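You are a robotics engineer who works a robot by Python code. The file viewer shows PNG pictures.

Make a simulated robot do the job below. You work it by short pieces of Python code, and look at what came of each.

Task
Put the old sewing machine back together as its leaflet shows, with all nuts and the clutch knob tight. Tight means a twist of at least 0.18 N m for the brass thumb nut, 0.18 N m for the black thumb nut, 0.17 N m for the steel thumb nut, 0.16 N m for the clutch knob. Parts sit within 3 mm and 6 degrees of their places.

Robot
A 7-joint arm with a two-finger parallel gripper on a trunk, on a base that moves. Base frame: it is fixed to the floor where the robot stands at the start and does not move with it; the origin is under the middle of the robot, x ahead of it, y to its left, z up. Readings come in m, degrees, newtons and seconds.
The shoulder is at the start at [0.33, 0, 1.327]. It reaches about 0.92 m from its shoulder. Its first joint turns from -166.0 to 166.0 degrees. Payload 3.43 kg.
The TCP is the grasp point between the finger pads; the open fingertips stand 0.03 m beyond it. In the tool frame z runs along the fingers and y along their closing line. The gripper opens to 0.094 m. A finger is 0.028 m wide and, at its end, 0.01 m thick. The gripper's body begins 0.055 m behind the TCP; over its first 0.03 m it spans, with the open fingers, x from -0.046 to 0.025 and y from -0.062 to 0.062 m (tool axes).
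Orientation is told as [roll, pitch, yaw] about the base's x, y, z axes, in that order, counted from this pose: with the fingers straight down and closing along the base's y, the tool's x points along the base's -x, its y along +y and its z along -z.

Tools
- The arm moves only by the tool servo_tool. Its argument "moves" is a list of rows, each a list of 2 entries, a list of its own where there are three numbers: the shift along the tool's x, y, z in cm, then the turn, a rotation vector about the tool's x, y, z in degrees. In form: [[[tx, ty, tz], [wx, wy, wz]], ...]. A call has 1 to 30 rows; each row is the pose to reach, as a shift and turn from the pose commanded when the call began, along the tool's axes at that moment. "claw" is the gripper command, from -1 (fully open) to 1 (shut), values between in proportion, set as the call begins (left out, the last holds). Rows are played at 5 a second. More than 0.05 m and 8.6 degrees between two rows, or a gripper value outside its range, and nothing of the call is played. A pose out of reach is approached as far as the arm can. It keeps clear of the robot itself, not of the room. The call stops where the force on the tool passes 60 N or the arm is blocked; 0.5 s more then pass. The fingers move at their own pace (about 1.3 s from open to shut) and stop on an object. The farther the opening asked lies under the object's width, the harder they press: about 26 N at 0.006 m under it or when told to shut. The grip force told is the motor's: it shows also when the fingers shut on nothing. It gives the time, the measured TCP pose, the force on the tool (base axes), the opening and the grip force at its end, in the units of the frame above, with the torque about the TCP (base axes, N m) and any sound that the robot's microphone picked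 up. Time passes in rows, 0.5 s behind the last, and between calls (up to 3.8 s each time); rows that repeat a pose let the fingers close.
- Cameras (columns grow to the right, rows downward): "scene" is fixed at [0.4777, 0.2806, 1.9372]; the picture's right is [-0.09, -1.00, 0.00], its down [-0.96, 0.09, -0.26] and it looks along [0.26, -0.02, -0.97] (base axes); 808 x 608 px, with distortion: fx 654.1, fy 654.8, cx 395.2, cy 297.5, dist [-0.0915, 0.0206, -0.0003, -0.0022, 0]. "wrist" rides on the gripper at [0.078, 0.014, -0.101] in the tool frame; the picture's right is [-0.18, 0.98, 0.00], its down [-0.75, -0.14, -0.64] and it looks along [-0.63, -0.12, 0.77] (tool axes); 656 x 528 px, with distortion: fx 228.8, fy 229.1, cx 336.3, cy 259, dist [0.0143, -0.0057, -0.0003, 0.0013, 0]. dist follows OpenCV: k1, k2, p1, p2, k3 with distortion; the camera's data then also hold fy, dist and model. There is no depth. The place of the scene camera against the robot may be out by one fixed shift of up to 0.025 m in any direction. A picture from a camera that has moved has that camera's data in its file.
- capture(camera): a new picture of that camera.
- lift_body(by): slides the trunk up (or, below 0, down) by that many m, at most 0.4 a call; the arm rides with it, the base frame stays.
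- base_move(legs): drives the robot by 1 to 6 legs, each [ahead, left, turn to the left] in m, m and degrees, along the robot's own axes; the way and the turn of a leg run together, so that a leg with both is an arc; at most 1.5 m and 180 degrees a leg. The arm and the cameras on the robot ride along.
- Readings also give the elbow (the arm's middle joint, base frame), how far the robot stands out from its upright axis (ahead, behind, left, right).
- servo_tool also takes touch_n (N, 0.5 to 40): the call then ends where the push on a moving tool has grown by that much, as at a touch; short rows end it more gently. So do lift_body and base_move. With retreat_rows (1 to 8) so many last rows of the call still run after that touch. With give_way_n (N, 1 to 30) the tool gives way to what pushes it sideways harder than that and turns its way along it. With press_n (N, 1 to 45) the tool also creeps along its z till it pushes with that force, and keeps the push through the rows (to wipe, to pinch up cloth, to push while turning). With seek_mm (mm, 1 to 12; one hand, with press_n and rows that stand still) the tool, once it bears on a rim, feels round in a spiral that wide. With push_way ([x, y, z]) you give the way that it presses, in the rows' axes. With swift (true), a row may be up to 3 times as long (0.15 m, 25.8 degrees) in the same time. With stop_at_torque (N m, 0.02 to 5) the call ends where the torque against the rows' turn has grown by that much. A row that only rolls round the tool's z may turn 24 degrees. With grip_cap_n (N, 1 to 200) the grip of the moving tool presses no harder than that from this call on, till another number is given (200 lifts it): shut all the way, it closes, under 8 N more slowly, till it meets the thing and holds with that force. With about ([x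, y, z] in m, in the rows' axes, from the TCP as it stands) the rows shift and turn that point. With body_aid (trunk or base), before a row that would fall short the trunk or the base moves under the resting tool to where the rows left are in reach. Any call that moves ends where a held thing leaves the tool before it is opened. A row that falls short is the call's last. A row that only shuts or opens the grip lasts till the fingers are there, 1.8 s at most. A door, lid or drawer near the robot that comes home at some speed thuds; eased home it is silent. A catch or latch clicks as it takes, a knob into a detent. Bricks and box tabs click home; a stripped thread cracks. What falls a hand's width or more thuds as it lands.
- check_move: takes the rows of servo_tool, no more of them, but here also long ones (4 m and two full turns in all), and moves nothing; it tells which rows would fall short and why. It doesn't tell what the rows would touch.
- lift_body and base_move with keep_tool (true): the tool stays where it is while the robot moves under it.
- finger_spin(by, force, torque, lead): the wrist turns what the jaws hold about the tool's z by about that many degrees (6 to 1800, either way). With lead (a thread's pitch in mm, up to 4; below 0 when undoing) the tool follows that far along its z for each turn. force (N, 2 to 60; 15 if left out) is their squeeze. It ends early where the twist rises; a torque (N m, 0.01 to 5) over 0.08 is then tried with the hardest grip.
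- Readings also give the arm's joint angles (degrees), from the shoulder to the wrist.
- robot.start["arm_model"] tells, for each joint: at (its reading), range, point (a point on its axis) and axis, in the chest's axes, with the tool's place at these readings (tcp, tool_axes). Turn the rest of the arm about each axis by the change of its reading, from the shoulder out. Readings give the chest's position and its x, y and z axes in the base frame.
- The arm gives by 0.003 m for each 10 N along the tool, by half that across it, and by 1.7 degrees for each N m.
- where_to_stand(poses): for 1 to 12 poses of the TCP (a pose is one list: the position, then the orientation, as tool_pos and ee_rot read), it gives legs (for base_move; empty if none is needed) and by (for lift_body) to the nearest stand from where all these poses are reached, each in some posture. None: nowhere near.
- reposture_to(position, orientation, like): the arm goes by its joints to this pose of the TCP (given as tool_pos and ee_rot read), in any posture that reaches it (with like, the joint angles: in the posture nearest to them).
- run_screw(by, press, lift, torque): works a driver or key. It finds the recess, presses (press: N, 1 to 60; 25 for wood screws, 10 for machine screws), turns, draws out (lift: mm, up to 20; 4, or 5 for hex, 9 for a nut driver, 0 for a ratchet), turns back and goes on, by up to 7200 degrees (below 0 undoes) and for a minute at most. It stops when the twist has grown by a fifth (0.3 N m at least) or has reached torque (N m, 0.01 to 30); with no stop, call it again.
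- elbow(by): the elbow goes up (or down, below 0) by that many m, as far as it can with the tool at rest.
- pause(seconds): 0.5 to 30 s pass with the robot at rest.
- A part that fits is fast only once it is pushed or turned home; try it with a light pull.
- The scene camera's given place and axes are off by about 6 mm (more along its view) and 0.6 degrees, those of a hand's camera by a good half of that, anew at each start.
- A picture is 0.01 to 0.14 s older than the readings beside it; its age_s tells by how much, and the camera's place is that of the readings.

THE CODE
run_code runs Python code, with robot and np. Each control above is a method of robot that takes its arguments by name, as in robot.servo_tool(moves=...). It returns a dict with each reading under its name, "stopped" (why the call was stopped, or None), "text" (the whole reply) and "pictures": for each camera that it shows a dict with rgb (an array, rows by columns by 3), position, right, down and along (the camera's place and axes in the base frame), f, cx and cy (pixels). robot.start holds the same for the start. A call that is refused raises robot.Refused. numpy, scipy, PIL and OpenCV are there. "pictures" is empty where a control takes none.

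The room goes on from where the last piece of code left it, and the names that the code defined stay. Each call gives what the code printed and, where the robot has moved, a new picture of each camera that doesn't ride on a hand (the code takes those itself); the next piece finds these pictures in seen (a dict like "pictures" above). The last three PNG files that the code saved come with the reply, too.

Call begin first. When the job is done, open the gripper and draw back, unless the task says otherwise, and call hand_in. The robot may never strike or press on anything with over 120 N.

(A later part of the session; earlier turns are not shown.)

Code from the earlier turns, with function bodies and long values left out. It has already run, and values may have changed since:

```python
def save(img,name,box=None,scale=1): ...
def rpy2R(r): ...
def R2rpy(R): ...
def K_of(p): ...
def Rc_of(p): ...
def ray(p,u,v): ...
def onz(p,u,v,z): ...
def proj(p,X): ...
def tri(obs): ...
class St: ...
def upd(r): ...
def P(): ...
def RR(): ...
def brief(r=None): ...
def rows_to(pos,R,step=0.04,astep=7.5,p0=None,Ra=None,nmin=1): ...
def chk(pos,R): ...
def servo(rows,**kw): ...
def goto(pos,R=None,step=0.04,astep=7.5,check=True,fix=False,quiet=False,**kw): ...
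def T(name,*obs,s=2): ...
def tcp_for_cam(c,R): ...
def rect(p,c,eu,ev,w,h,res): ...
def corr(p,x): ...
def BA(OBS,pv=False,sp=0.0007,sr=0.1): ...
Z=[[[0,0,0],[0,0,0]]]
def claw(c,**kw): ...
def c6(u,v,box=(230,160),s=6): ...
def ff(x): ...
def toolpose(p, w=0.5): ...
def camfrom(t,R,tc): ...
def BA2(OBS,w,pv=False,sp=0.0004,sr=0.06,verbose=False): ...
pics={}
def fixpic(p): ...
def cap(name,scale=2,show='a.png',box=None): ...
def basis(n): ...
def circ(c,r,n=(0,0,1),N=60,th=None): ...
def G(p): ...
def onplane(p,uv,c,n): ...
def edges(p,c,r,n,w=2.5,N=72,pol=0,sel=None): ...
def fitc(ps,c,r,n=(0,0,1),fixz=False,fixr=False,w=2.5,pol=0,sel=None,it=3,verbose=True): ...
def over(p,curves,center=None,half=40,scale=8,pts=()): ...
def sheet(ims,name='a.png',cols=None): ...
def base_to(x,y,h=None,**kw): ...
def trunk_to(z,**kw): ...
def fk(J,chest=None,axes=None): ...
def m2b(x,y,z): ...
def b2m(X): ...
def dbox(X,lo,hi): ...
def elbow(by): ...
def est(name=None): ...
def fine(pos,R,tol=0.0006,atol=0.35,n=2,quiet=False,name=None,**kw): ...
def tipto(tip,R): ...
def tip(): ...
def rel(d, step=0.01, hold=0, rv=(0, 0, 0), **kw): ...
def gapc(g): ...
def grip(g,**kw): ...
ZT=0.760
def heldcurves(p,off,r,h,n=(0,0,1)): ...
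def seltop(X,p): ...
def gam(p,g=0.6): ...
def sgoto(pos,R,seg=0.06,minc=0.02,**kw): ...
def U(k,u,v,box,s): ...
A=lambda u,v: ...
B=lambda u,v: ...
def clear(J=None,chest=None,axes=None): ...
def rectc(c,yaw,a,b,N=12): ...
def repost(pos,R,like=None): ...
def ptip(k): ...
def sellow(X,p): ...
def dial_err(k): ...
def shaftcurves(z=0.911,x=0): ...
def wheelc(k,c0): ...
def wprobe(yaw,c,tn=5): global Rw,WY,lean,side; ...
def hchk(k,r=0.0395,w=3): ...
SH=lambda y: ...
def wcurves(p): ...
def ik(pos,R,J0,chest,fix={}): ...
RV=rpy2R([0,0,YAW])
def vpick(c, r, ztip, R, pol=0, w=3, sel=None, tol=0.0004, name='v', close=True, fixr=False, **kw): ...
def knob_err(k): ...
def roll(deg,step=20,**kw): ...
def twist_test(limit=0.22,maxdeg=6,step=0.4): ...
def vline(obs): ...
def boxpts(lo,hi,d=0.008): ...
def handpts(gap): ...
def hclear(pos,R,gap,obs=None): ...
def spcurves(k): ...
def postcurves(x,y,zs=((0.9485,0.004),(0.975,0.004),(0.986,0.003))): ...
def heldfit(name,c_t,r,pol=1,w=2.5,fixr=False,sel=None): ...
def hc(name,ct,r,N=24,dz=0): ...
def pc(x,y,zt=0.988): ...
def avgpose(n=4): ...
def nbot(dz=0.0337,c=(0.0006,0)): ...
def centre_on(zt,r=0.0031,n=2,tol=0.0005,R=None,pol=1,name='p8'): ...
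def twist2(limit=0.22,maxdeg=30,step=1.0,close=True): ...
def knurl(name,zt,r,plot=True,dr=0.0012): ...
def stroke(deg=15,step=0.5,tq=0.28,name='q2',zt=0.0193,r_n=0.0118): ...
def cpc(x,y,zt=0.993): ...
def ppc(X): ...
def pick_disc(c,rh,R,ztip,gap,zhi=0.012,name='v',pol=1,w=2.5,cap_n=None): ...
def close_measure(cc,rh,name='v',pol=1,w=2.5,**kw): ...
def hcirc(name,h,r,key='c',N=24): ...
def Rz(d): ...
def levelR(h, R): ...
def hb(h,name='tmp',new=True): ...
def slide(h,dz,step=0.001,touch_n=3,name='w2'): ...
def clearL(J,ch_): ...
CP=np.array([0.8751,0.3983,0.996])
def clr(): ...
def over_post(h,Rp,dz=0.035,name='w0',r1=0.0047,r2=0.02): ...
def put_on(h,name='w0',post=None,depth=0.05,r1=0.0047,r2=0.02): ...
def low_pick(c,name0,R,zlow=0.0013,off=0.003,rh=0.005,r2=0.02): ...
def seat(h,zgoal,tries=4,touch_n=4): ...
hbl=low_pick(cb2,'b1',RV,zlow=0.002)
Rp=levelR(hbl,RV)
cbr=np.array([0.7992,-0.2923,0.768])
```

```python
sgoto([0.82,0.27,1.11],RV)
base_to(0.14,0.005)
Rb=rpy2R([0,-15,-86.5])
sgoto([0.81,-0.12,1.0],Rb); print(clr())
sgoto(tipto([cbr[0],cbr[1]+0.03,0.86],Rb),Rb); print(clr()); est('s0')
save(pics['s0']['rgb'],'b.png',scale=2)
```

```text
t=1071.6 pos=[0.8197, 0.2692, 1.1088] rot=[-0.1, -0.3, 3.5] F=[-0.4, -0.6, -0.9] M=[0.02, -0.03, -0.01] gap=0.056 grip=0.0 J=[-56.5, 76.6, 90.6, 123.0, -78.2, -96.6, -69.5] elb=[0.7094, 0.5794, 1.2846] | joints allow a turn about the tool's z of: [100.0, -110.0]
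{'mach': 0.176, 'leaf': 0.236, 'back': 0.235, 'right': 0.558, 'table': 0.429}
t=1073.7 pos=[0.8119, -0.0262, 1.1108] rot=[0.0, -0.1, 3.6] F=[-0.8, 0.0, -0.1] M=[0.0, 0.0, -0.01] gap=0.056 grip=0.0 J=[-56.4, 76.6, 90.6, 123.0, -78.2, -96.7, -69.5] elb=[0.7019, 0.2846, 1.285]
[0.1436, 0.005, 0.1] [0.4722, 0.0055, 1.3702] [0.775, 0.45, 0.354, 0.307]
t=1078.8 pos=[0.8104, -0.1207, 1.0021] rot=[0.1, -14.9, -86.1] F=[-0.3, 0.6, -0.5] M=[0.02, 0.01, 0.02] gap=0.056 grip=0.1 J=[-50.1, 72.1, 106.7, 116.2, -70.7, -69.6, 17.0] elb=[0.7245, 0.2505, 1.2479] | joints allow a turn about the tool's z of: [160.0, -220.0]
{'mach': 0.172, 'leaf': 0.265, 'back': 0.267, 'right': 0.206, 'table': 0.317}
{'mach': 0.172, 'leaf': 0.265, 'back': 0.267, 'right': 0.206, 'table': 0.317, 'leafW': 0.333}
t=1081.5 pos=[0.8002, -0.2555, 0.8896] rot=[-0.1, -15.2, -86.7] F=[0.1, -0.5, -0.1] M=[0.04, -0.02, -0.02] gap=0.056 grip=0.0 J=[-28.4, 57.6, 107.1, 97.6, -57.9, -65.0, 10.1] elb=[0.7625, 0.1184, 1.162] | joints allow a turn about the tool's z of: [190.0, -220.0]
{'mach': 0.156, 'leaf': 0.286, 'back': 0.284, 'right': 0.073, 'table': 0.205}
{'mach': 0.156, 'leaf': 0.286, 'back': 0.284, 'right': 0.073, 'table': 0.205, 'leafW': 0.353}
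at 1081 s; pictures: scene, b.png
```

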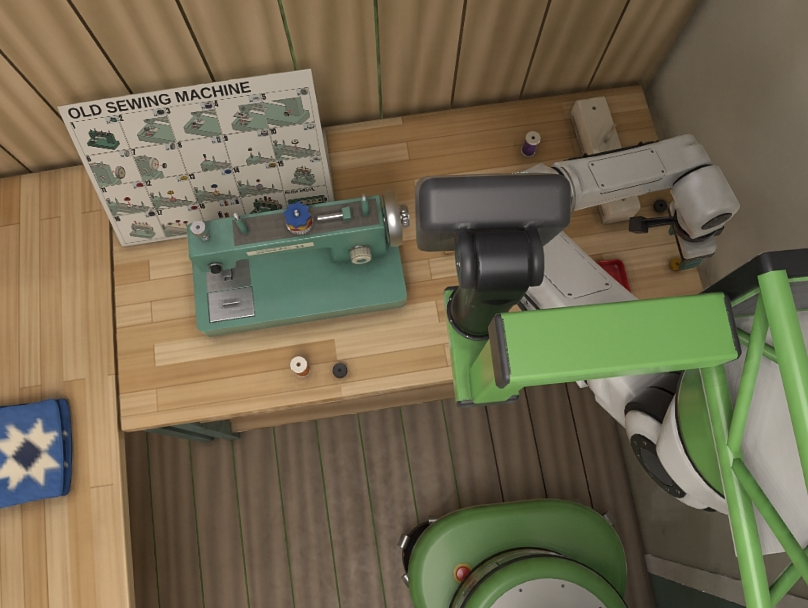

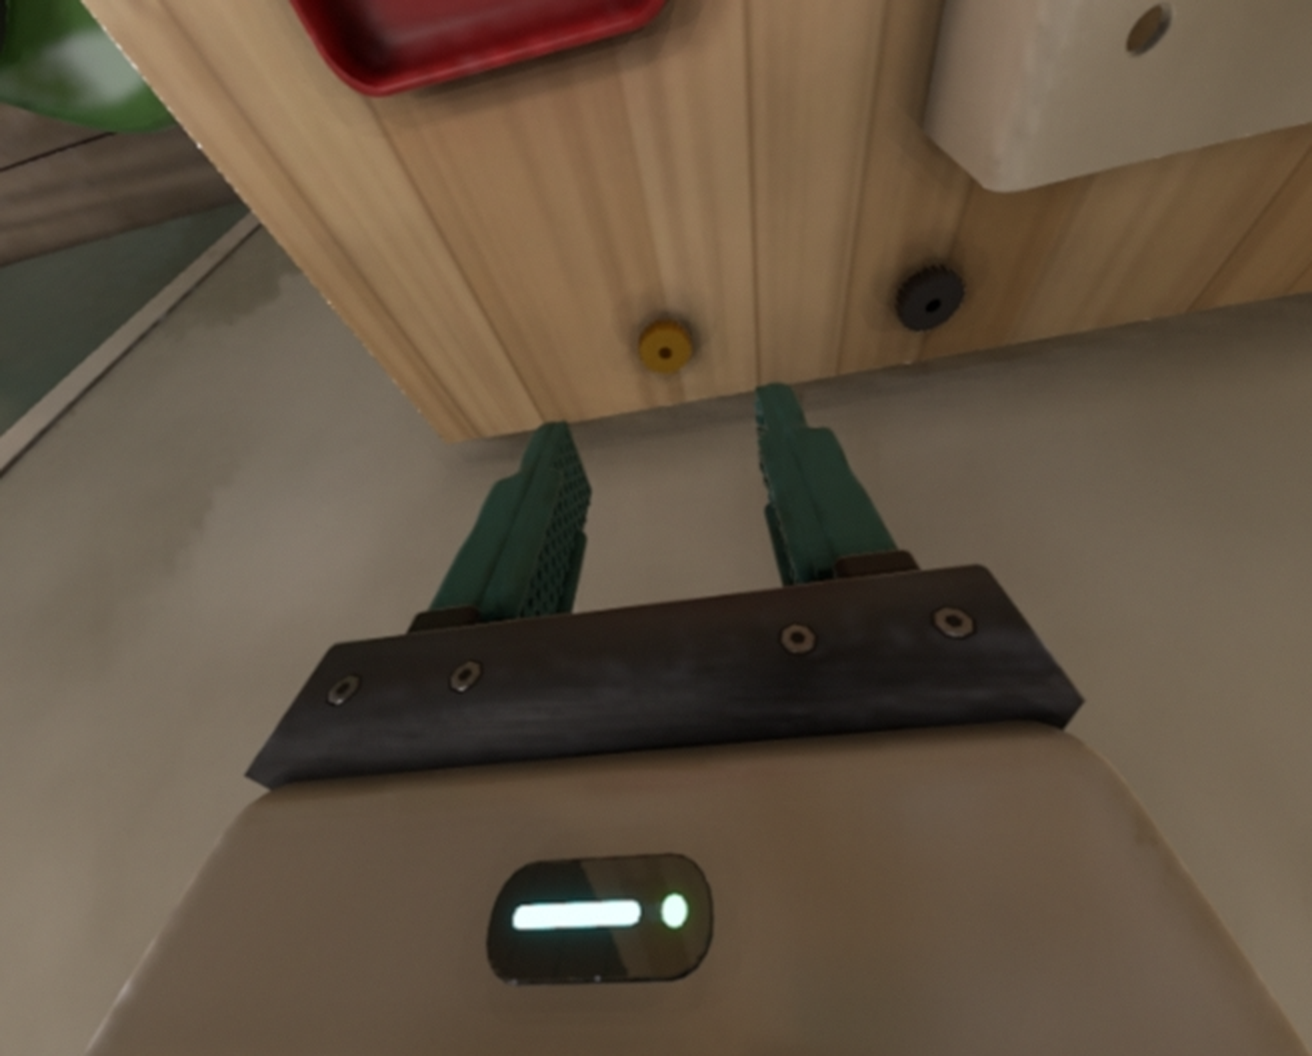

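```python
elbow(0.04)
goto(tipto([cbr[0]-0.03,cbr[1]+0.015,0.81],Rb),Rb,touch_n=8); est('s1')
goto(tipto([cbr[0]+0.025,cbr[1]+0.015,0.81],Rb),Rb,touch_n=8); est('s2'); print(hclear(P(),RR(),0.056))
goto(tipto([cbr[0],cbr[1]+0.002,0.795],Rb),Rb,touch_n=8); est('s3'); print(clr())
ks=['s0','s1','s2','s3']
cb2,rr_=fitc(ks,cbr+[0,0,0.001],0.003,pol=1,w=3)
sheet([over(k,[circ(cb2,rr_,N=16),circ(cb2,0.013,N=24),circ([cb2[0],cb2[1],ZT],0.013,N=24)],center=cb2,half=35,scale=7) for k in ks],cols=2)
```

```text
t=1082.3 pos=[0.7998, -0.2548, 0.8895] rot=[-0.1, -15.2, -86.7] F=[-0.1, 0.5, -0.6] M=[-0.04, 0.01, -0.02] gap=0.056 grip=0.0 J=[-24.1, 65.9, 113.5, 97.4, -62.9, -56.9, 4.2] elb=[0.7899, 0.1095, 1.2028]
{'mach': 0.188, 'leaf': 0.291, 'back': 0.271, 'right': 0.074, 'table': 0.205}
t=1085.2 pos=[0.767, -0.2701, 0.8397] rot=[-0.1, -15.3, -86.6] F=[0.4, 0.1, -0.3] M=[0.01, -0.01, -0.01] gap=0.056 grip=0.1 J=[-21.3, 60.3, 116.3, 93.8, -56.6, -54.2, 0.9] elb=[0.7764, 0.0865, 1.1733] | joints allow a turn about the tool's z of: [210.0, -220.0]
t=1087.8 pos=[0.825, -0.2696, 0.8394] rot=[-0.1, -14.7, -86.3] F=[0.6, -0.4, -0.4] M=[0.01, -0.02, -0.02] gap=0.056 grip=0.2 J=[-19.4, 61.7, 113.5, 84.3, -64.7, -52.2, 11.0] elb=[0.7839, 0.0775, 1.1848] | joints allow a turn about the tool's z of: [170.0, -220.0]
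{'cover': 0.044, 'pinN': 0.107, 'pinF': 0.162, 'wall': 0.05, 'back': 0.311, 'tray': 0.062, 'purple': 0.234}
t=1089.5 pos=[0.7988, -0.2812, 0.8234] rot=[0.4, -15.4, -86.2] F=[0.2, 0.7, 0.1] M=[0.02, 0.0, -0.01] gap=0.056 grip=0.1 J=[-18.3, 59.3, 114.3, 85.7, -59.7, -51.7, 6.2] elb=[0.7772, 0.0679, 1.166] | joints allow a turn about the tool's z of: [190.0, -220.0]
{'mach': 0.178, 'leaf': 0.31, 'back': 0.282, 'right': 0.047, 'table': 0.139, 'leafW': 0.371}
c [ 0.7991 -0.2922  0.7705] dia 6.12 med res 0.18 [72, 72, 72, 65]
at 1090 s; pictures: scene, a.png
```

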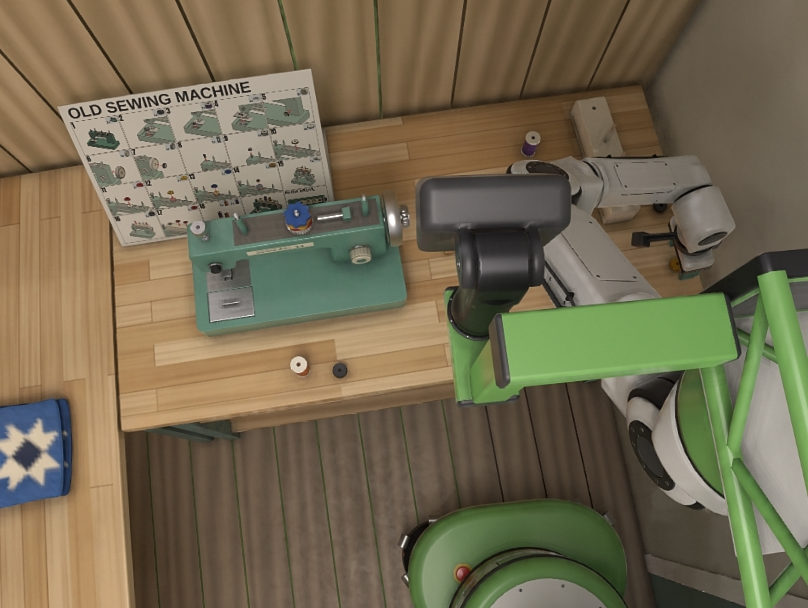

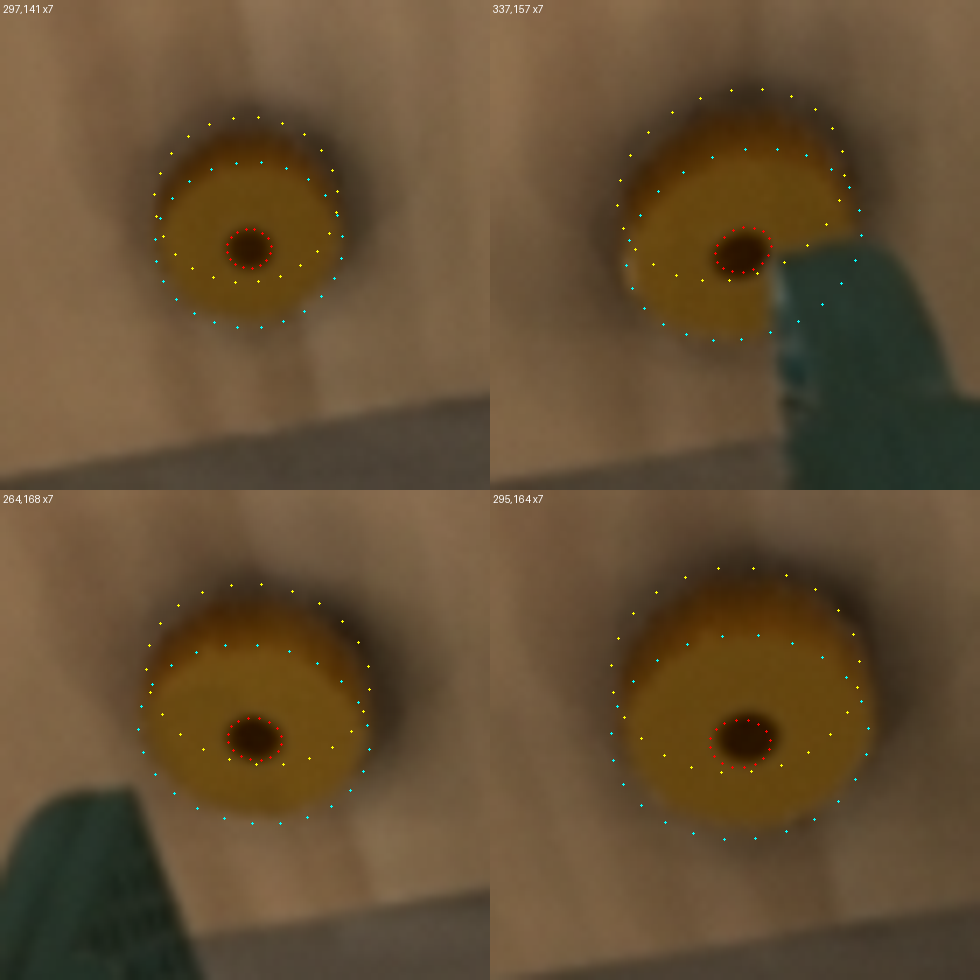

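```python
cb2,rr_=fitc(ks,[cb2[0],cb2[1]-0.001,0.7693],0.003,pol=1,w=3,fixz=True)
servo(Z,claw=gapc(0.042))
hbr=low_pick(cb2,'s3',Rb,zlow=0.0013,off=0.002,rh=0.0031,r2=0.0125)
```

```text
c [ 0.7991 -0.2931  0.7693] dia 6.24 med res 0.25 [72, 72, 72, 70]
c [ 0.7999 -0.2925  0.7693] dia 6.29 med res 0.0 [72]
[ -0.2  -5.3 -28.3]
t=1092.9 pos=[0.7986, -0.2866, 0.796] rot=[0.4, -15.4, -86.2] F=[0.2, -0.9, 0.0] M=[-0.02, 0.03, -0.02] gap=0.0422 grip=0.1 J=[-16.0, 57.0, 115.0, 80.0, -60.0, -48.5, 8.2] elb=[0.7723, 0.0537, 1.1526] | mean force: [0.25, -0.22, 0.25] | joints allow a turn about the tool's z of: [180.0, -220.0]
[ 0.8002 -0.2939  0.7669] {'mach': 0.177, 'leaf': 0.32, 'back': 0.287, 'right': 0.042, 'table': 0.111, 'leafW': 0.378}
c [ 0.7995 -0.2927  0.7693] dia 6.34 med res 0.06 [72]
[-0.5 -0.7 -2.1]
t=1094.1 pos=[0.7982, -0.2865, 0.7931] rot=[0.4, -15.4, -86.2] F=[-0.1, 0.6, 0.2] M=[0.0, -0.01, 0.01] gap=0.0422 grip=0.0 J=[-16.0, 56.8, 115.0, 79.8, -59.8, -48.4, 8.2] elb=[0.7727, 0.0556, 1.1528] | mean force: [-0.24, 0.17, 0.29] | joints allow a turn about the tool's z of: [180.0, -220.0]
[ 0.7994 -0.294   0.7647]
t=1095.3 pos=[0.7993, -0.2881, 0.794] rot=[0.3, -15.3, -86.3] F=[0.1, -0.9, 1.5] M=[0.01, -0.02, 0.03] gap=0.0237 grip=25.9 J=[-16.0, 56.7, 115.0, 79.7, -59.9, -48.3, 8.4] elb=[0.7723, 0.0535, 1.1533] | mean force: [-0.21, 0.11, 0.38] | joints allow a turn about the tool's z of: [180.0, -220.0]
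c [ 0.7992 -0.2937  0.7693] dia 6.47 med res 0.0 [72]
{'c': array([-0.0003, -0.0004,  0.0252]), 'n': array([-0.2639,  0.0047, -0.9645]), 'r': 0.0032, 'b': array([ 0.0022, -0.0004,  0.0342])}
t=1096.4 pos=[0.8, -0.2833, 0.8238] rot=[0.5, -15.3, -86.3] F=[-0.5, -0.4, -0.1] M=[0.0, -0.02, 0.01] gap=0.0234 grip=26.2 J=[-17.8, 59.3, 114.2, 85.3, -59.9, -51.5, 6.1] elb=[0.7769, 0.0645, 1.1687] | joints allow a turn about the tool's z of: [190.0, -220.0]
at 1096 s; pictures: scene, a.png
```

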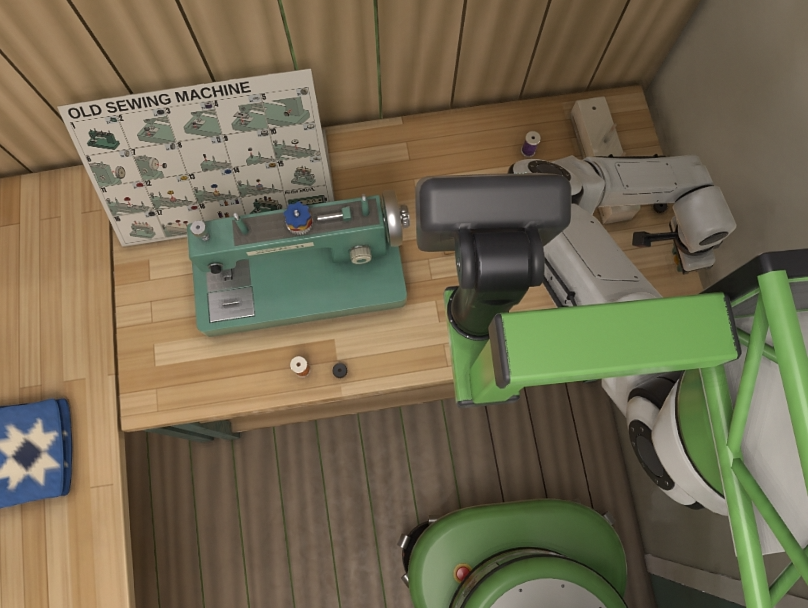

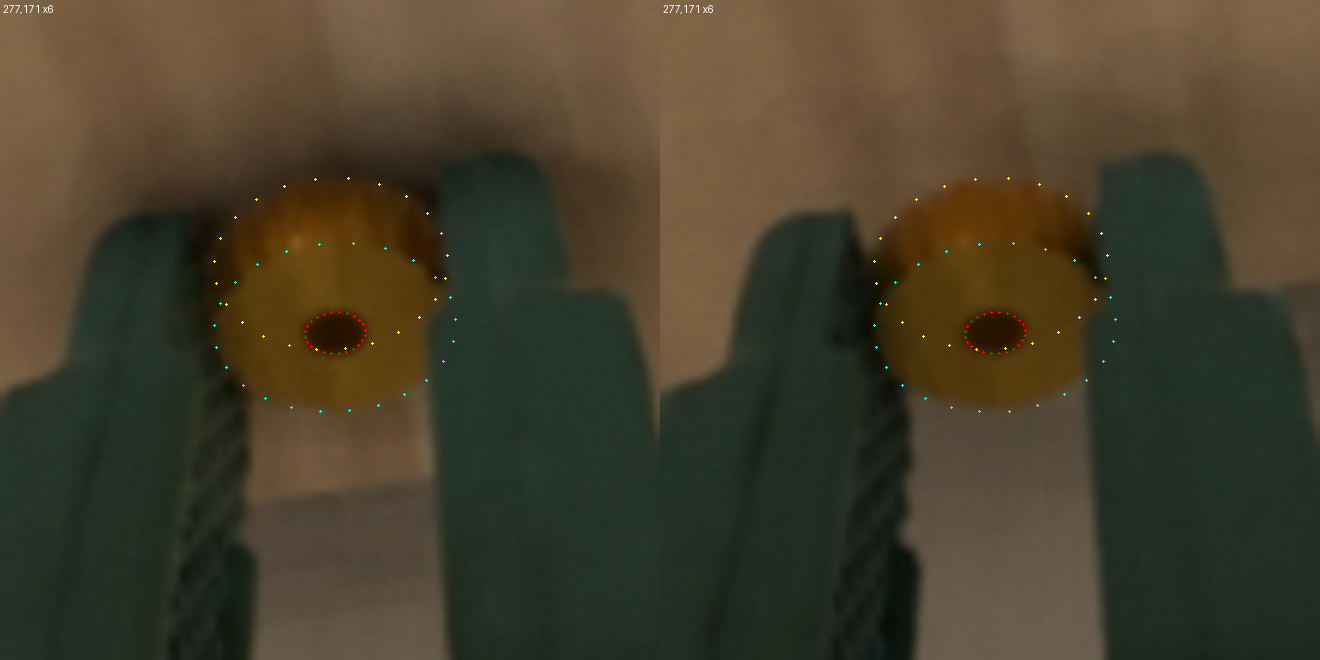

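```python
spot=np.array([0.775,0.05,ZT])
sgoto([0.795,-0.24,0.90],Rb)
Rs=levelR(hbr,Rb)
sgoto(spot+[0,0,0.10]-Rs@hbr['b'],Rs)
goto(spot+[0,0,0.008]-Rs@hbr['b'],Rs)
slide(hbr,0.012,touch_n=2.5)
grip(0.040)
rel([0,0,0.012],step=0.004); est('s4')
cn=pics['w2']['tcp']+pics['w2']['R']@hbr['c']; cn[2]=0.7693
Rv90=rpy2R([0,0,-86.5])
goto(tipto([cn[0],cn[1],0.778],Rv90),Rv90); est('s5')
cn,_=fitc(['s4','s5'],cn,0.0031,pol=1,fixz=True)
sheet([over(k,[circ(cn,0.0031,N=16),circ(cn,0.0125,N=24),circ([cn[0],cn[1],ZT],0.0125,N=24)],center=cn,half=45,scale=6) for k in ['s4','s5']])
```

```text
t=1098.1 pos=[0.7948, -0.2402, 0.9024] rot=[0.0, -15.2, -86.3] F=[0.6, 0.9, 0.0] M=[0.0, 0.04, 0.01] gap=0.0234 grip=25.8 J=[-26.7, 67.4, 114.0, 101.2, -62.7, -57.7, 2.9] elb=[0.7891, 0.1246, 1.2129] | joints allow a turn about the tool's z of: [190.0, -220.0]
{'mach': 0.189, 'leaf': 0.287, 'back': 0.274, 'right': 0.087, 'table': 0.218}
t=1102.3 pos=[0.7759, 0.0555, 0.8925] rot=[0.5, -15.2, -86.6] F=[0.0, -0.5, -0.2] M=[0.02, -0.02, 0.01] gap=0.0234 grip=26.1 J=[-69.3, 81.0, 133.0, 108.1, -76.2, -41.6, 43.8] elb=[0.624, 0.3335, 1.2882] | joints allow a turn about the tool's z of: [40.0, -270.0]
{'mach': 0.081, 'leaf': 0.227, 'back': 0.308, 'right': 0.3, 'table': 0.209}
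t=1103.3 pos=[0.773, 0.0577, 0.8018] rot=[0.4, -15.3, -86.6] F=[-0.6, 0.5, 0.5] M=[0.02, 0.01, -0.03] gap=0.0234 grip=26.1 J=[-72.8, 66.7, 133.2, 94.6, -71.5, -43.1, 54.1] elb=[0.5944, 0.3161, 1.2014] | joints allow a turn about the tool's z of: [120.0, -270.0]
t=1106.0 pos=[0.7744, 0.0581, 0.7927] rot=[0.4, -15.4, -86.6] F=[-0.7, -0.8, 1.2] M=[0.02, 0.03, -0.02] gap=0.0234 grip=26.2 J=[-72.6, 65.6, 133.6, 93.0, -71.6, -42.4, 55.1] elb=[0.597, 0.3067, 1.1964] STOP:stopped in row 11: the force on the tool changed by as much as was asked; the commanded pose now lies on the row's line, as far along as the tool got | joints allow a turn about the tool's z of: [120.0, -270.0] | stopped in row 11: the force on the tool changed by as much as was asked; the commanded pose now lies on the row's line, as far along as the tool got
bottom [0.7745 0.0516 0.7598]
t=1106.7 pos=[0.7732, 0.0576, 0.7914] rot=[0.4, -15.3, -86.6] F=[-0.5, -0.2, 0.5] M=[0.03, 0.0, -0.04] gap=0.0405 grip=0.1 J=[-72.5, 65.6, 133.6, 93.0, -71.5, -42.4, 54.9] elb=[0.5989, 0.3091, 1.1925] | mean force: [-0.09, 0.08, 0.48] | joints allow a turn about the tool's z of: [120.0, -270.0]
t=1107.6 pos=[0.7724, 0.0575, 0.8044] rot=[0.4, -15.3, -86.5] F=[-0.1, -0.4, -0.1] M=[0.0, -0.01, -0.01] gap=0.0405 grip=0.1 J=[-72.9, 66.8, 133.0, 95.1, -71.3, -43.4, 53.7] elb=[0.5963, 0.3124, 1.2] | joints allow a turn about the tool's z of: [130.0, -270.0]
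t=1108.6 pos=[0.7772, 0.0515, 0.8092] rot=[0.1, -0.1, -86.4] F=[0.5, -0.1, -0.6] M=[0.01, 0.0, 0.0] gap=0.0405 grip=0.0 J=[-63.4, 67.5, 130.5, 99.6, -55.6, -58.0, 31.7] elb=[0.6471, 0.2898, 1.2063] | joints allow a turn about the tool's z of: [160.0, -260.0]
c [0.7749 0.0525 0.7693] dia 6.36 med res 0.07 [38, 72]
at 1109 s; pictures: scene, a.png
```

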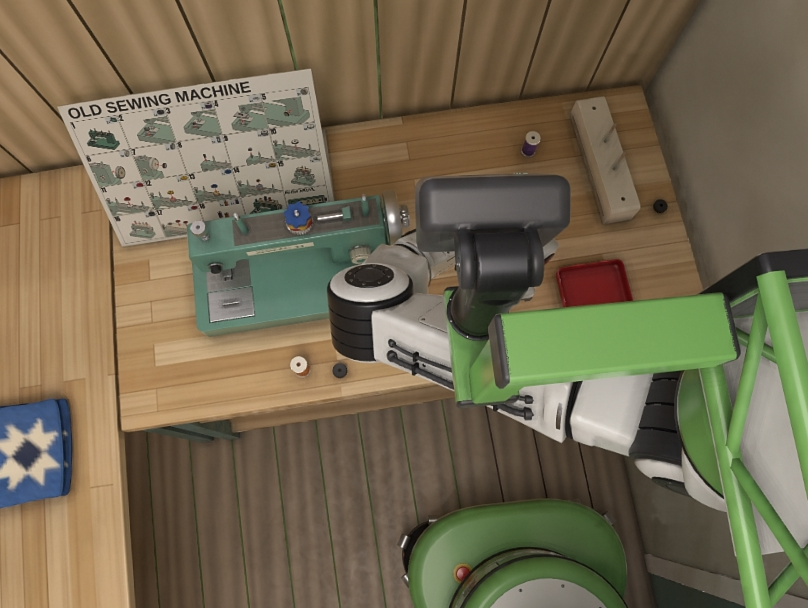

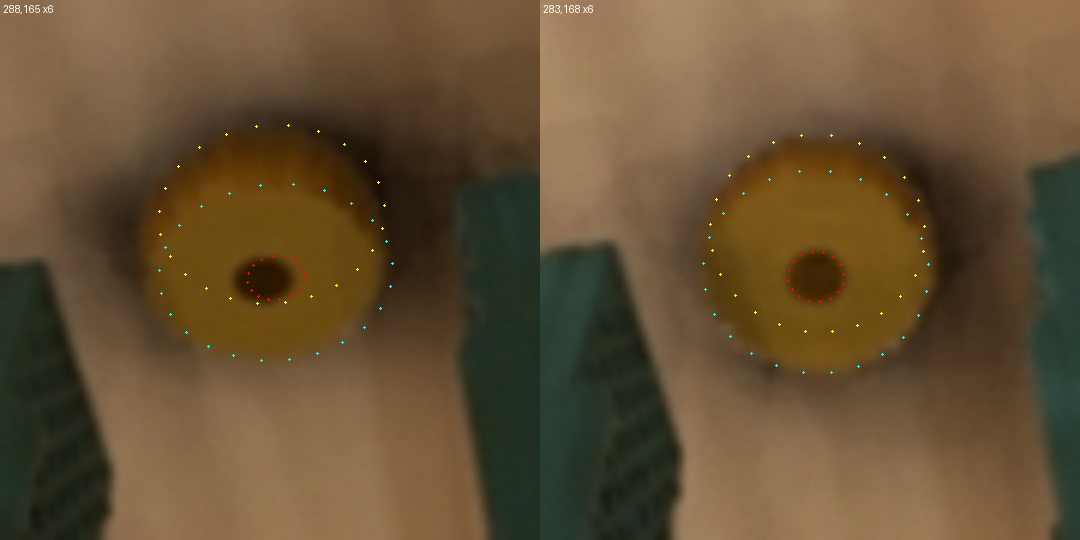

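```python
def regrip_centre(cn,name0,rh=0.0031,ztip=0.762,gap=0.036,r2=0.0125,turn=-90):
    cn,_=fitc([name0],cn,rh,pol=1,fixz=True)
    e=np.array([cn[0],cn[1],ztip])-ptip(name0); print((e*1000).round(1))
    rel(e+[0,0,0.001],step=0.003,hold=2,touch_n=3); est('s6'); dz=ztip-ptip('s6')[2]
    if dz<-0.0005: rel([0,0,dz],step=0.001,hold=2,touch_n=3)
    r=servo(Z*2,claw=1); print('gap',r['finger_gap']); grip(gap); est('s6')
    roll(turn,step=15); est('s7')
    c2,_=fitc(['s6','s7'],cn,rh,pol=1); 
    p=pics['s7']; print('two-view, in tool',((p['R'].T@(c2-p['tcp']))*1000).round(2),'tip',ptip('s7').round(4))
    c2,_=fitc(['s7'],[c2[0],c2[1],cn[2]],rh,pol=1,fixz=True); ct_=p['R'].T@(c2-p['tcp']); print('fixed z',(ct_*1000).round(2))
    if abs(ct_[0])>0.0008:
        servo([[[ct_[0]*85,0,0],[0,0,0]]]*3); est('s7'); p=pics['s7']
        c2,_=fitc(['s7'],c2,rh,pol=1,fixz=True); print('after',((p['R'].T@(c2-p['tcp']))*1000).round(2))
    h=close_measure(c2,rh)
    rel([0,0,0.03],step=0.01); est('v2')
    sheet([over(k,[hcirc(k,h,rh),hcirc(k,h,r2),hcirc(k,h,r2,'b')],half=40,scale=7) for k in ['v','v2']])
    return h
hbr=regrip_centre(cn,'s5')
```

```text
c [0.7749 0.0525 0.7693] dia 6.37 med res 0.0 [72]
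[ -2.9   0.6 -17. ]
t=1110.4 pos=[0.7722, 0.0516, 0.7917] rot=[-0.3, 0.0, -86.4] F=[-0.7, -0.1, 0.7] M=[-0.02, 0.02, -0.01] gap=0.0405 grip=0.0 J=[-63.1, 66.0, 131.4, 97.2, -55.3, -56.9, 32.6] elb=[0.646, 0.2815, 1.194] | mean force: [0.07, -0.2, 0.0] | joints allow a turn about the tool's z of: [150.0, -260.0]
gap 0.0234
t=1112.4 pos=[0.7725, 0.0516, 0.7915] rot=[-0.3, 0.0, -86.4] F=[0.4, -0.3, 0.6] M=[-0.02, -0.03, 0.02] gap=0.0363 grip=0.0 J=[-63.2, 65.9, 131.5, 97.2, -55.2, -56.8, 32.6] elb=[0.646, 0.2815, 1.194] | mean force: [0.02, -0.1, 0.13] | joints allow a turn about the tool's z of: [150.0, -260.0]
t=1114.1 pos=[0.7719, 0.052, 0.7925] rot=[-0.1, 0.4, 3.8] F=[0.6, -0.6, -0.2] M=[-0.02, 0.03, 0.02] gap=0.0363 grip=0.1 J=[-82.5, 48.1, 119.3, 99.0, -42.4, -75.5, -38.2] elb=[0.5384, 0.2615, 1.1056] | joints allow a turn about the tool's z of: [240.0, -170.0]
c [0.7726 0.0539 0.7706] dia 6.3 med res 0.19 [72, 72]
two-view, in tool [-0.37  1.89 22.67] tip [0.7723 0.052  0.7632]
c [0.7736 0.0536 0.7693] dia 6.49 med res 0.07 [72]
fixed z [-1.32  1.47 23.93]
c [0.7732 0.0537 0.7693] dia 6.52 med res 0.07 [72]
after [ 0.34  1.92 23.5 ]
t=1115.8 pos=[0.7738, 0.052, 0.792] rot=[-0.1, 0.3, 3.3] F=[-0.5, 0.1, -0.2] M=[0.01, -0.01, 0.02] gap=0.0233 grip=25.9 J=[-82.2, 48.0, 119.0, 98.7, -42.5, -75.4, -37.8] elb=[0.5418, 0.2624, 1.1104] | mean force: [0.01, 0.08, 0.33] | joints allow a turn about the tool's z of: [240.0, -170.0]
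c [0.7732 0.0516 0.7693] dia 6.33 med res 0.12 [52]
{'c': array([ 0.0006, -0.0003,  0.0232]), 'n': array([ 0.0047, -0.0016, -1.    ]), 'r': 0.0032, 'b': array([ 0.0005, -0.0003,  0.0325])}
t=1116.8 pos=[0.7729, 0.0519, 0.8228] rot=[-0.1, 0.3, 3.3] F=[0.3, 0.2, 0.2] M=[-0.04, -0.04, -0.03] gap=0.0233 grip=25.7 J=[-82.7, 49.9, 117.7, 103.7, -43.9, -79.0, -39.4] elb=[0.5383, 0.274, 1.1203] | joints allow a turn about the tool's z of: [250.0, -170.0]
at 1117 s; pictures: scene, a.png
```

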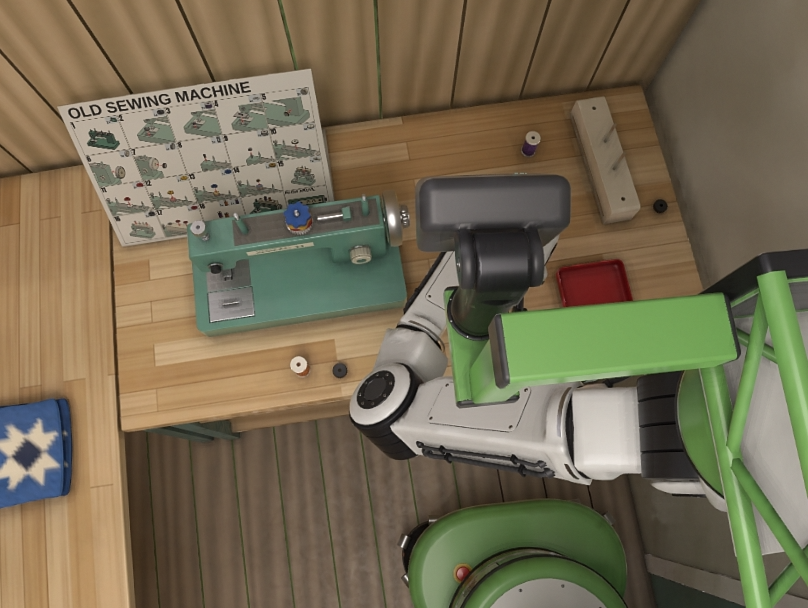

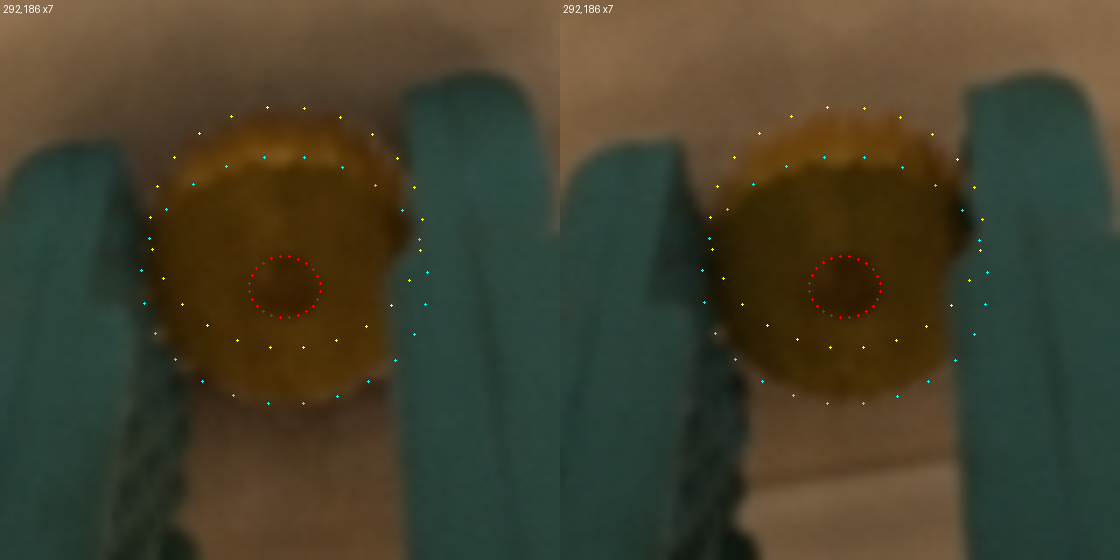

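```python
hbr['c']=np.array([0.0009,-0.0001,0.0226]); hbr['b']=np.array([0.0009,-0.0001,0.0325])
elbow(0.1)
sgoto([0.79,0.04,1.11],RV)
base_to(0.13,0.33)
Rp=levelR(hbr,RV)
over_post(hbr,Rp,dz=0.035,r1=0.0031,r2=0.012)
```

```text
t=1118.0 pos=[0.773, 0.0519, 0.8224] rot=[-0.1, 0.3, 3.3] F=[0.3, -0.2, -0.7] M=[-0.02, -0.02, -0.03] gap=0.0233 grip=26.2 J=[-64.3, 68.6, 129.7, 101.9, -56.5, -59.7, -58.2] elb=[0.6443, 0.2972, 1.2113]
{'mach': 0.076, 'leaf': 0.246, 'back': 0.298, 'right': 0.302, 'table': 0.143}
t=1122.3 pos=[0.7902, 0.0401, 1.1119] rot=[0.0, 0.0, 3.3] F=[0.3, -0.2, -0.8] M=[-0.02, 0.04, 0.0] gap=0.0233 grip=26.0 J=[-69.1, 83.2, 94.6, 126.9, -81.8, -90.4, -61.4] elb=[0.6366, 0.3372, 1.3182] | joints allow a turn about the tool's z of: [0.0, -110.0]
{'mach': 0.254, 'leaf': 0.328, 'back': 0.281, 'right': 0.301, 'table': 0.43}
t=1125.0 pos=[0.7804, 0.3673, 1.1111] rot=[0.0, 0.1, 3.3] F=[-1.0, -0.1, -0.1] M=[0.0, -0.01, -0.01] gap=0.0233 grip=26.4 J=[-69.1, 83.2, 94.7, 126.9, -81.7, -90.4, -61.4] elb=[0.6305, 0.6607, 1.3178]
[0.1318, 0.3287, -0.0] [0.4626, 0.3302, 1.3654] [0.749, 0.45, 0.403, 0.329]
t=1127.2 pos=[0.8759, 0.3985, 1.1118] rot=[-0.1, 0.0, 3.7] F=[0.9, 0.1, 0.3] M=[-0.01, 0.01, -0.02] gap=0.0233 grip=25.8 J=[-64.5, 82.2, 91.2, 107.6, -82.4, -91.2, -47.0] elb=[0.6543, 0.6454, 1.3144] | joints allow a turn about the tool's z of: [20.0, -130.0]
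{'mach': 0.171, 'leaf': 0.192, 'back': 0.183, 'right': 0.626, 'table': 0.431}
t=1128.0 pos=[0.8755, 0.3996, 1.0635] rot=[-0.2, 0.3, 3.6] F=[-0.1, -0.3, -1.0] M=[-0.06, 0.0, 0.01] gap=0.0233 grip=26.0 J=[-64.5, 78.6, 95.7, 105.8, -77.8, -87.7, -45.6] elb=[0.6513, 0.6411, 1.2886] | joints allow a turn about the tool's z of: [80.0, -130.0]
{'mach': 0.123, 'leaf': 0.151, 'back': 0.183, 'right': 0.627, 'table': 0.383}
c [0.8749 0.3992 1.0406] dia 6.45 med res 0.07 [72]
held shift mm [ 0.02 -0.14  0.  ]
at 1128 s; pictures: scene, a.png
```

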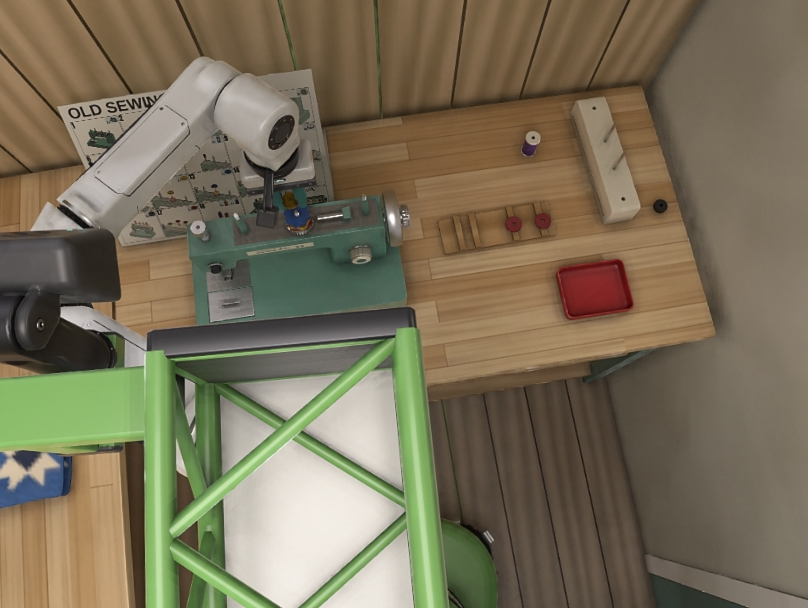

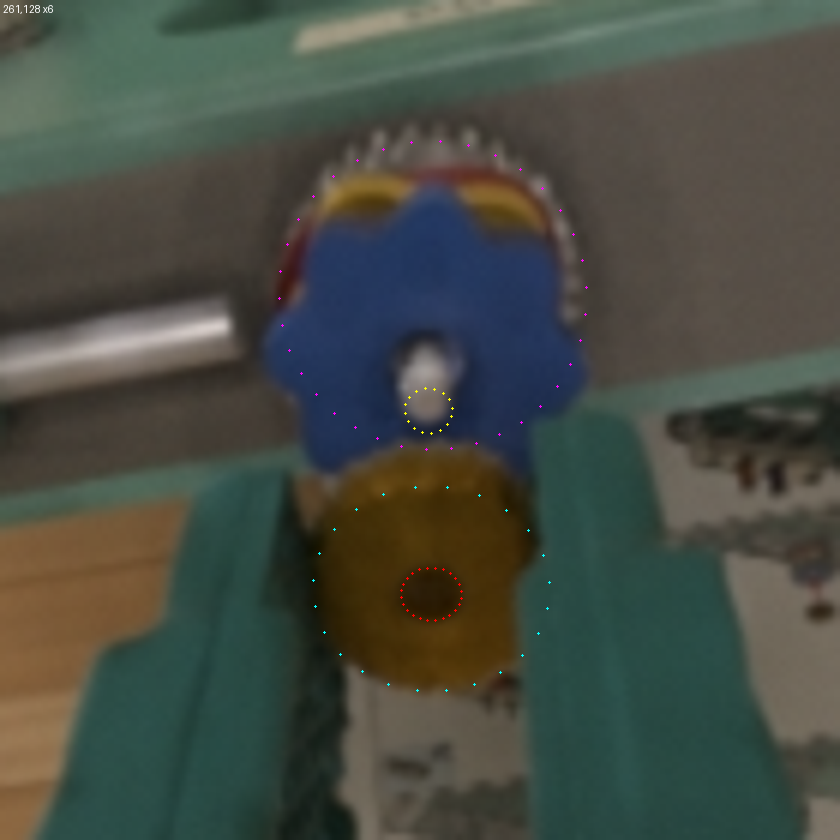

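```python
post=onz(pics['w0'],261+427/6-.5,128+404/6-.5,0.996); print(post)
put_on(hbr,post=post,depth=0.016,r1=0.0031,r2=0.012)
r=servo(Z*4); brief(r)
```

```text
[0.8742 0.3982 0.996 ]
e [ -0.7  -1.1 -29.7]
t=1129.8 pos=[0.8737, 0.3992, 1.0329] rot=[-0.2, 0.4, 3.4] F=[-0.7, -0.6, 0.4] M=[0.02, 0.01, 0.02] gap=0.0233 grip=25.7 J=[-64.6, 76.0, 98.1, 104.7, -74.7, -86.0, -45.0] elb=[0.6516, 0.6376, 1.273] | mean force: [0.08, 0.74, -0.35] | joints allow a turn about the tool's z of: [110.0, -140.0]
bottom [0.8738 0.3988 1.0004] e [ 0.4 -0.6 -4.4]
t=1131.8 pos=[0.8744, 0.3991, 1.029] rot=[-0.2, 0.3, 3.5] F=[0.3, -0.6, 0.5] M=[-0.03, -0.03, -0.01] gap=0.0233 grip=25.8 J=[-64.7, 75.6, 98.3, 104.5, -74.3, -85.8, -44.9] elb=[0.6502, 0.6384, 1.2701] STOP:stopped in row 8: the force on the tool changed by as much as was asked; the commanded pose now lies on the row's line, as far along as the tool got | joints allow a turn about the tool's z of: [120.0, -140.0] | stopped in row 8: the force on the tool changed by as much as was asked; the commanded pose now lies on the row's line, as far along as the tool got
bottom [0.8733 0.3985 0.9967]
t=1132.7 pos=[0.8743, 0.3991, 1.029] rot=[-0.2, 0.1, 3.5] F=[3.5, -0.8, 2.0] M=[-0.02, -0.08, 0.02] gap=0.0233 grip=26.0 J=[-64.8, 75.6, 98.3, 104.6, -74.1, -85.7, -44.9] elb=[0.6495, 0.6406, 1.2679] | mean force: [1.9, -0.55, 0.79] | joints allow a turn about the tool's z of: [120.0, -140.0]
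at 1133 s; pictures: scene, a.png
```

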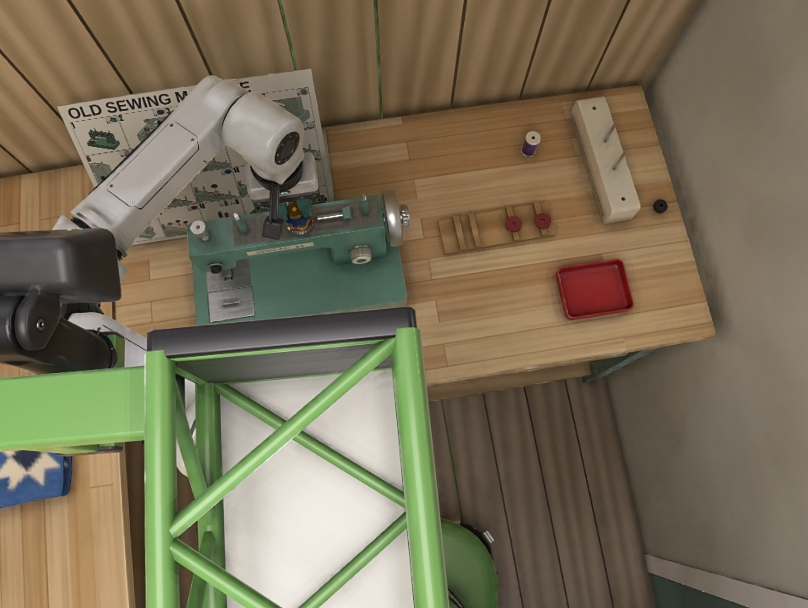

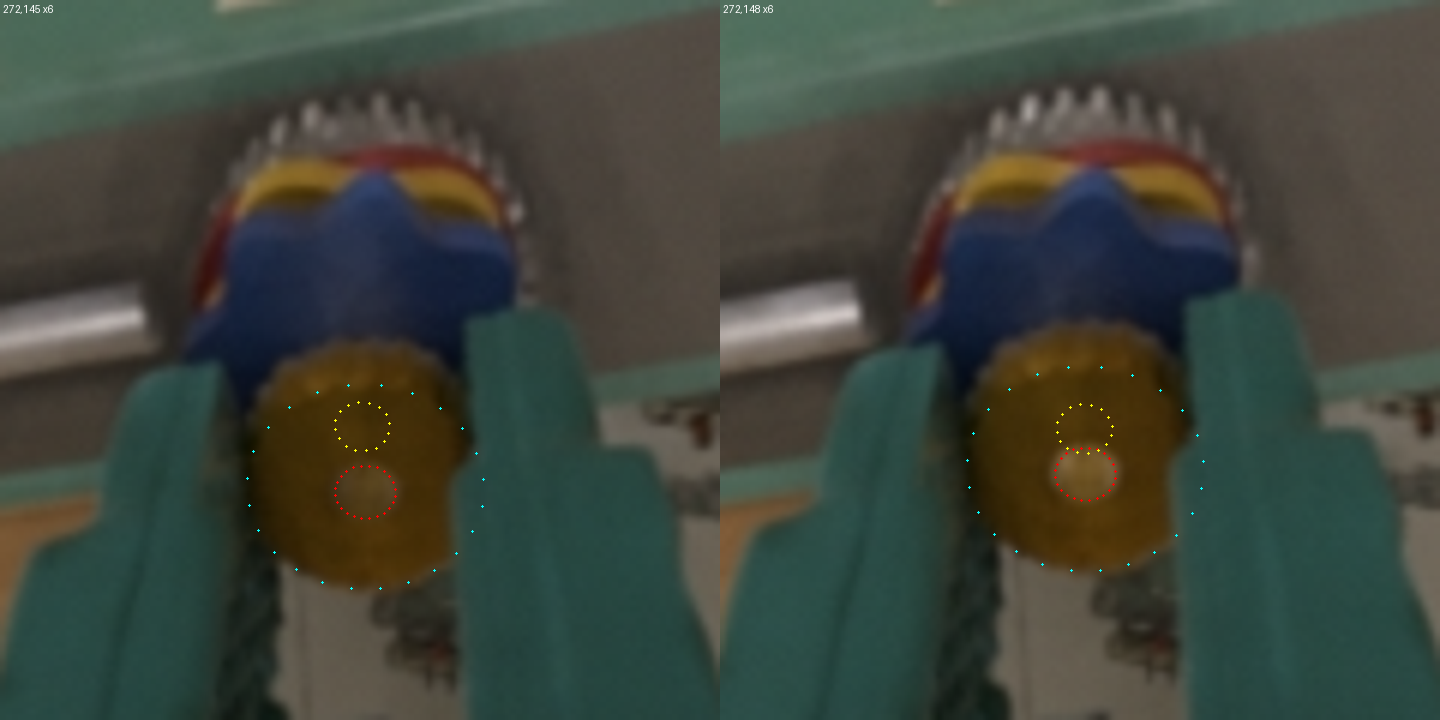

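```python
rel([0.0008,-0.0002,0],hold=2)
r=servo(Z*6,press_n=5); brief(r); print(hb(hbr))
r=servo(Z*5,press_n=5); brief(r); print(hb(hbr))
```

```text
t=1133.9 pos=[0.8746, 0.3991, 1.0288] rot=[-0.2, 0.4, 3.5] F=[0.8, -0.4, 1.1] M=[0.02, 0.02, 0.02] gap=0.0233 grip=25.7 J=[-64.7, 75.6, 98.3, 104.4, -74.2, -85.8, -44.8] elb=[0.6478, 0.6363, 1.2692] | mean force: [0.44, -0.28, 0.98] | joints allow a turn about the tool's z of: [120.0, -140.0]
t=1135.4 pos=[0.8756, 0.3978, 1.0209] rot=[-0.4, 0.1, 3.5] F=[2.4, -1.5, 3.7] M=[-0.04, -0.07, 0.01] gap=0.0233 grip=26.3 J=[-64.6, 74.8, 98.8, 103.9, -73.4, -85.3, -44.6] elb=[0.6467, 0.6359, 1.2635] | mean force: [1.01, -0.53, 0.33] | joints allow a turn about the tool's z of: [130.0, -140.0]
[0.8753 0.398  0.9887]
t=1136.6 pos=[0.8756, 0.3978, 1.0209] rot=[-0.4, 0.1, 3.5] F=[2.8, 0.4, 3.4] M=[-0.06, -0.04, -0.02] gap=0.0233 grip=26.4 J=[-64.6, 74.8, 98.8, 103.9, -73.4, -85.3, -44.6] elb=[0.6493, 0.637, 1.2626] | mean force: [2.5, -0.59, 3.94] | joints allow a turn about the tool's z of: [130.0, -140.0]
[0.8753 0.398  0.9887]
at 1137 s; pictures: scene
```

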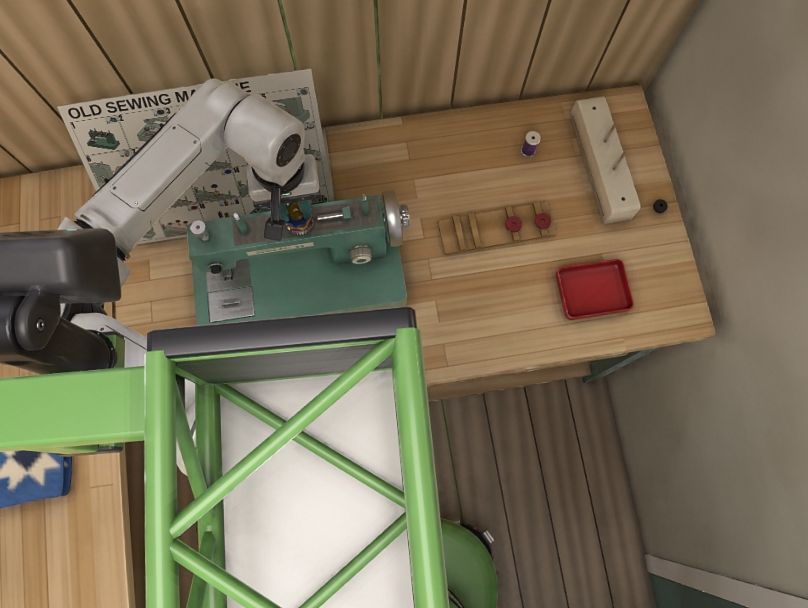

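```python
def start_thread(h):
    ab=[float(h['b'][0]),float(h['b'][1]),0]
    r=servo(Z*3); F=np.array(r['mean force']); rel([F[0]*0.00018,F[1]*0.00018,0],hold=2)
    r=roll(110,step=10,press_n=5,stop_at_torque=0.25,about=ab); print(hb(h).round(4))
    if r['stopped']: return
    r=servo(Z*3); F=np.array(r['mean force']); rel([F[0]*0.00018,F[1]*0.00018,0],hold=2)
    r=roll(60,step=10,press_n=5,stop_at_torque=0.25,about=ab); print(hb(h).round(4))
    r=rel([0,0,0.0035],step=0.001,hold=3,touch_n=8); print(hb(h).round(4))
start_thread(hbr)
```

```text
t=1138.0 pos=[0.8756, 0.3978, 1.0209] rot=[-0.4, 0.1, 3.5] F=[2.3, -0.8, 3.7] M=[-0.04, -0.05, 0.01] gap=0.0233 grip=26.2 J=[-64.6, 74.8, 98.8, 103.9, -73.4, -85.3, -44.6] elb=[0.6493, 0.637, 1.2626] | mean force: [2.13, -0.45, 3.74] | joints allow a turn about the tool's z of: [130.0, -140.0]
t=1140.7 pos=[0.8745, 0.3965, 1.0209] rot=[-0.5, -0.4, -106.5] F=[-1.8, -2.7, 6.7] M=[-0.03, 0.0, 0.03] gap=0.0233 grip=26.2 J=[-62.8, 80.8, 104.1, 103.6, -78.1, -78.9, 63.4] elb=[0.6596, 0.636, 1.2942] | joints allow a turn about the tool's z of: [50.0, -250.0]
[0.8744 0.3976 0.9886]
t=1142.0 pos=[0.8744, 0.3965, 1.0209] rot=[-0.5, -0.4, -106.5] F=[-1.3, -0.9, 6.4] M=[0.01, 0.04, 0.03] gap=0.0233 grip=25.8 J=[-62.8, 80.8, 104.1, 103.7, -78.0, -79.0, 63.4] elb=[0.6596, 0.636, 1.2942] | mean force: [-1.21, -0.77, 5.89] | joints allow a turn about the tool's z of: [50.0, -250.0]
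t=1143.6 pos=[0.873, 0.3972, 1.0211] rot=[-0.3, -0.5, -166.2] F=[-1.4, -0.1, 4.4] M=[-0.02, -0.01, 0.02] gap=0.0233 grip=25.7 J=[-62.1, 83.4, 106.4, 103.8, -79.7, -76.3, 122.4] elb=[0.6653, 0.6371, 1.314] | joints allow a turn about the tool's z of: [10.0, -310.0]
[0.8748 0.3976 0.9883]
t=1145.2 pos=[0.8731, 0.3972, 1.0211] rot=[-0.3, -0.6, -166.2] F=[-3.0, 1.4, -3.8] M=[-0.03, -0.02, 0.02] gap=0.0233 grip=26.1 J=[-62.1, 83.3, 106.3, 103.8, -79.7, -76.4, 122.3] elb=[0.6653, 0.6371, 1.314] | mean force: [-2.91, 1.93, -3.61] | joints allow a turn about the tool's z of: [0.0, -310.0]
[0.8748 0.3976 0.9882]
at 1145 s; pictures: scene
```

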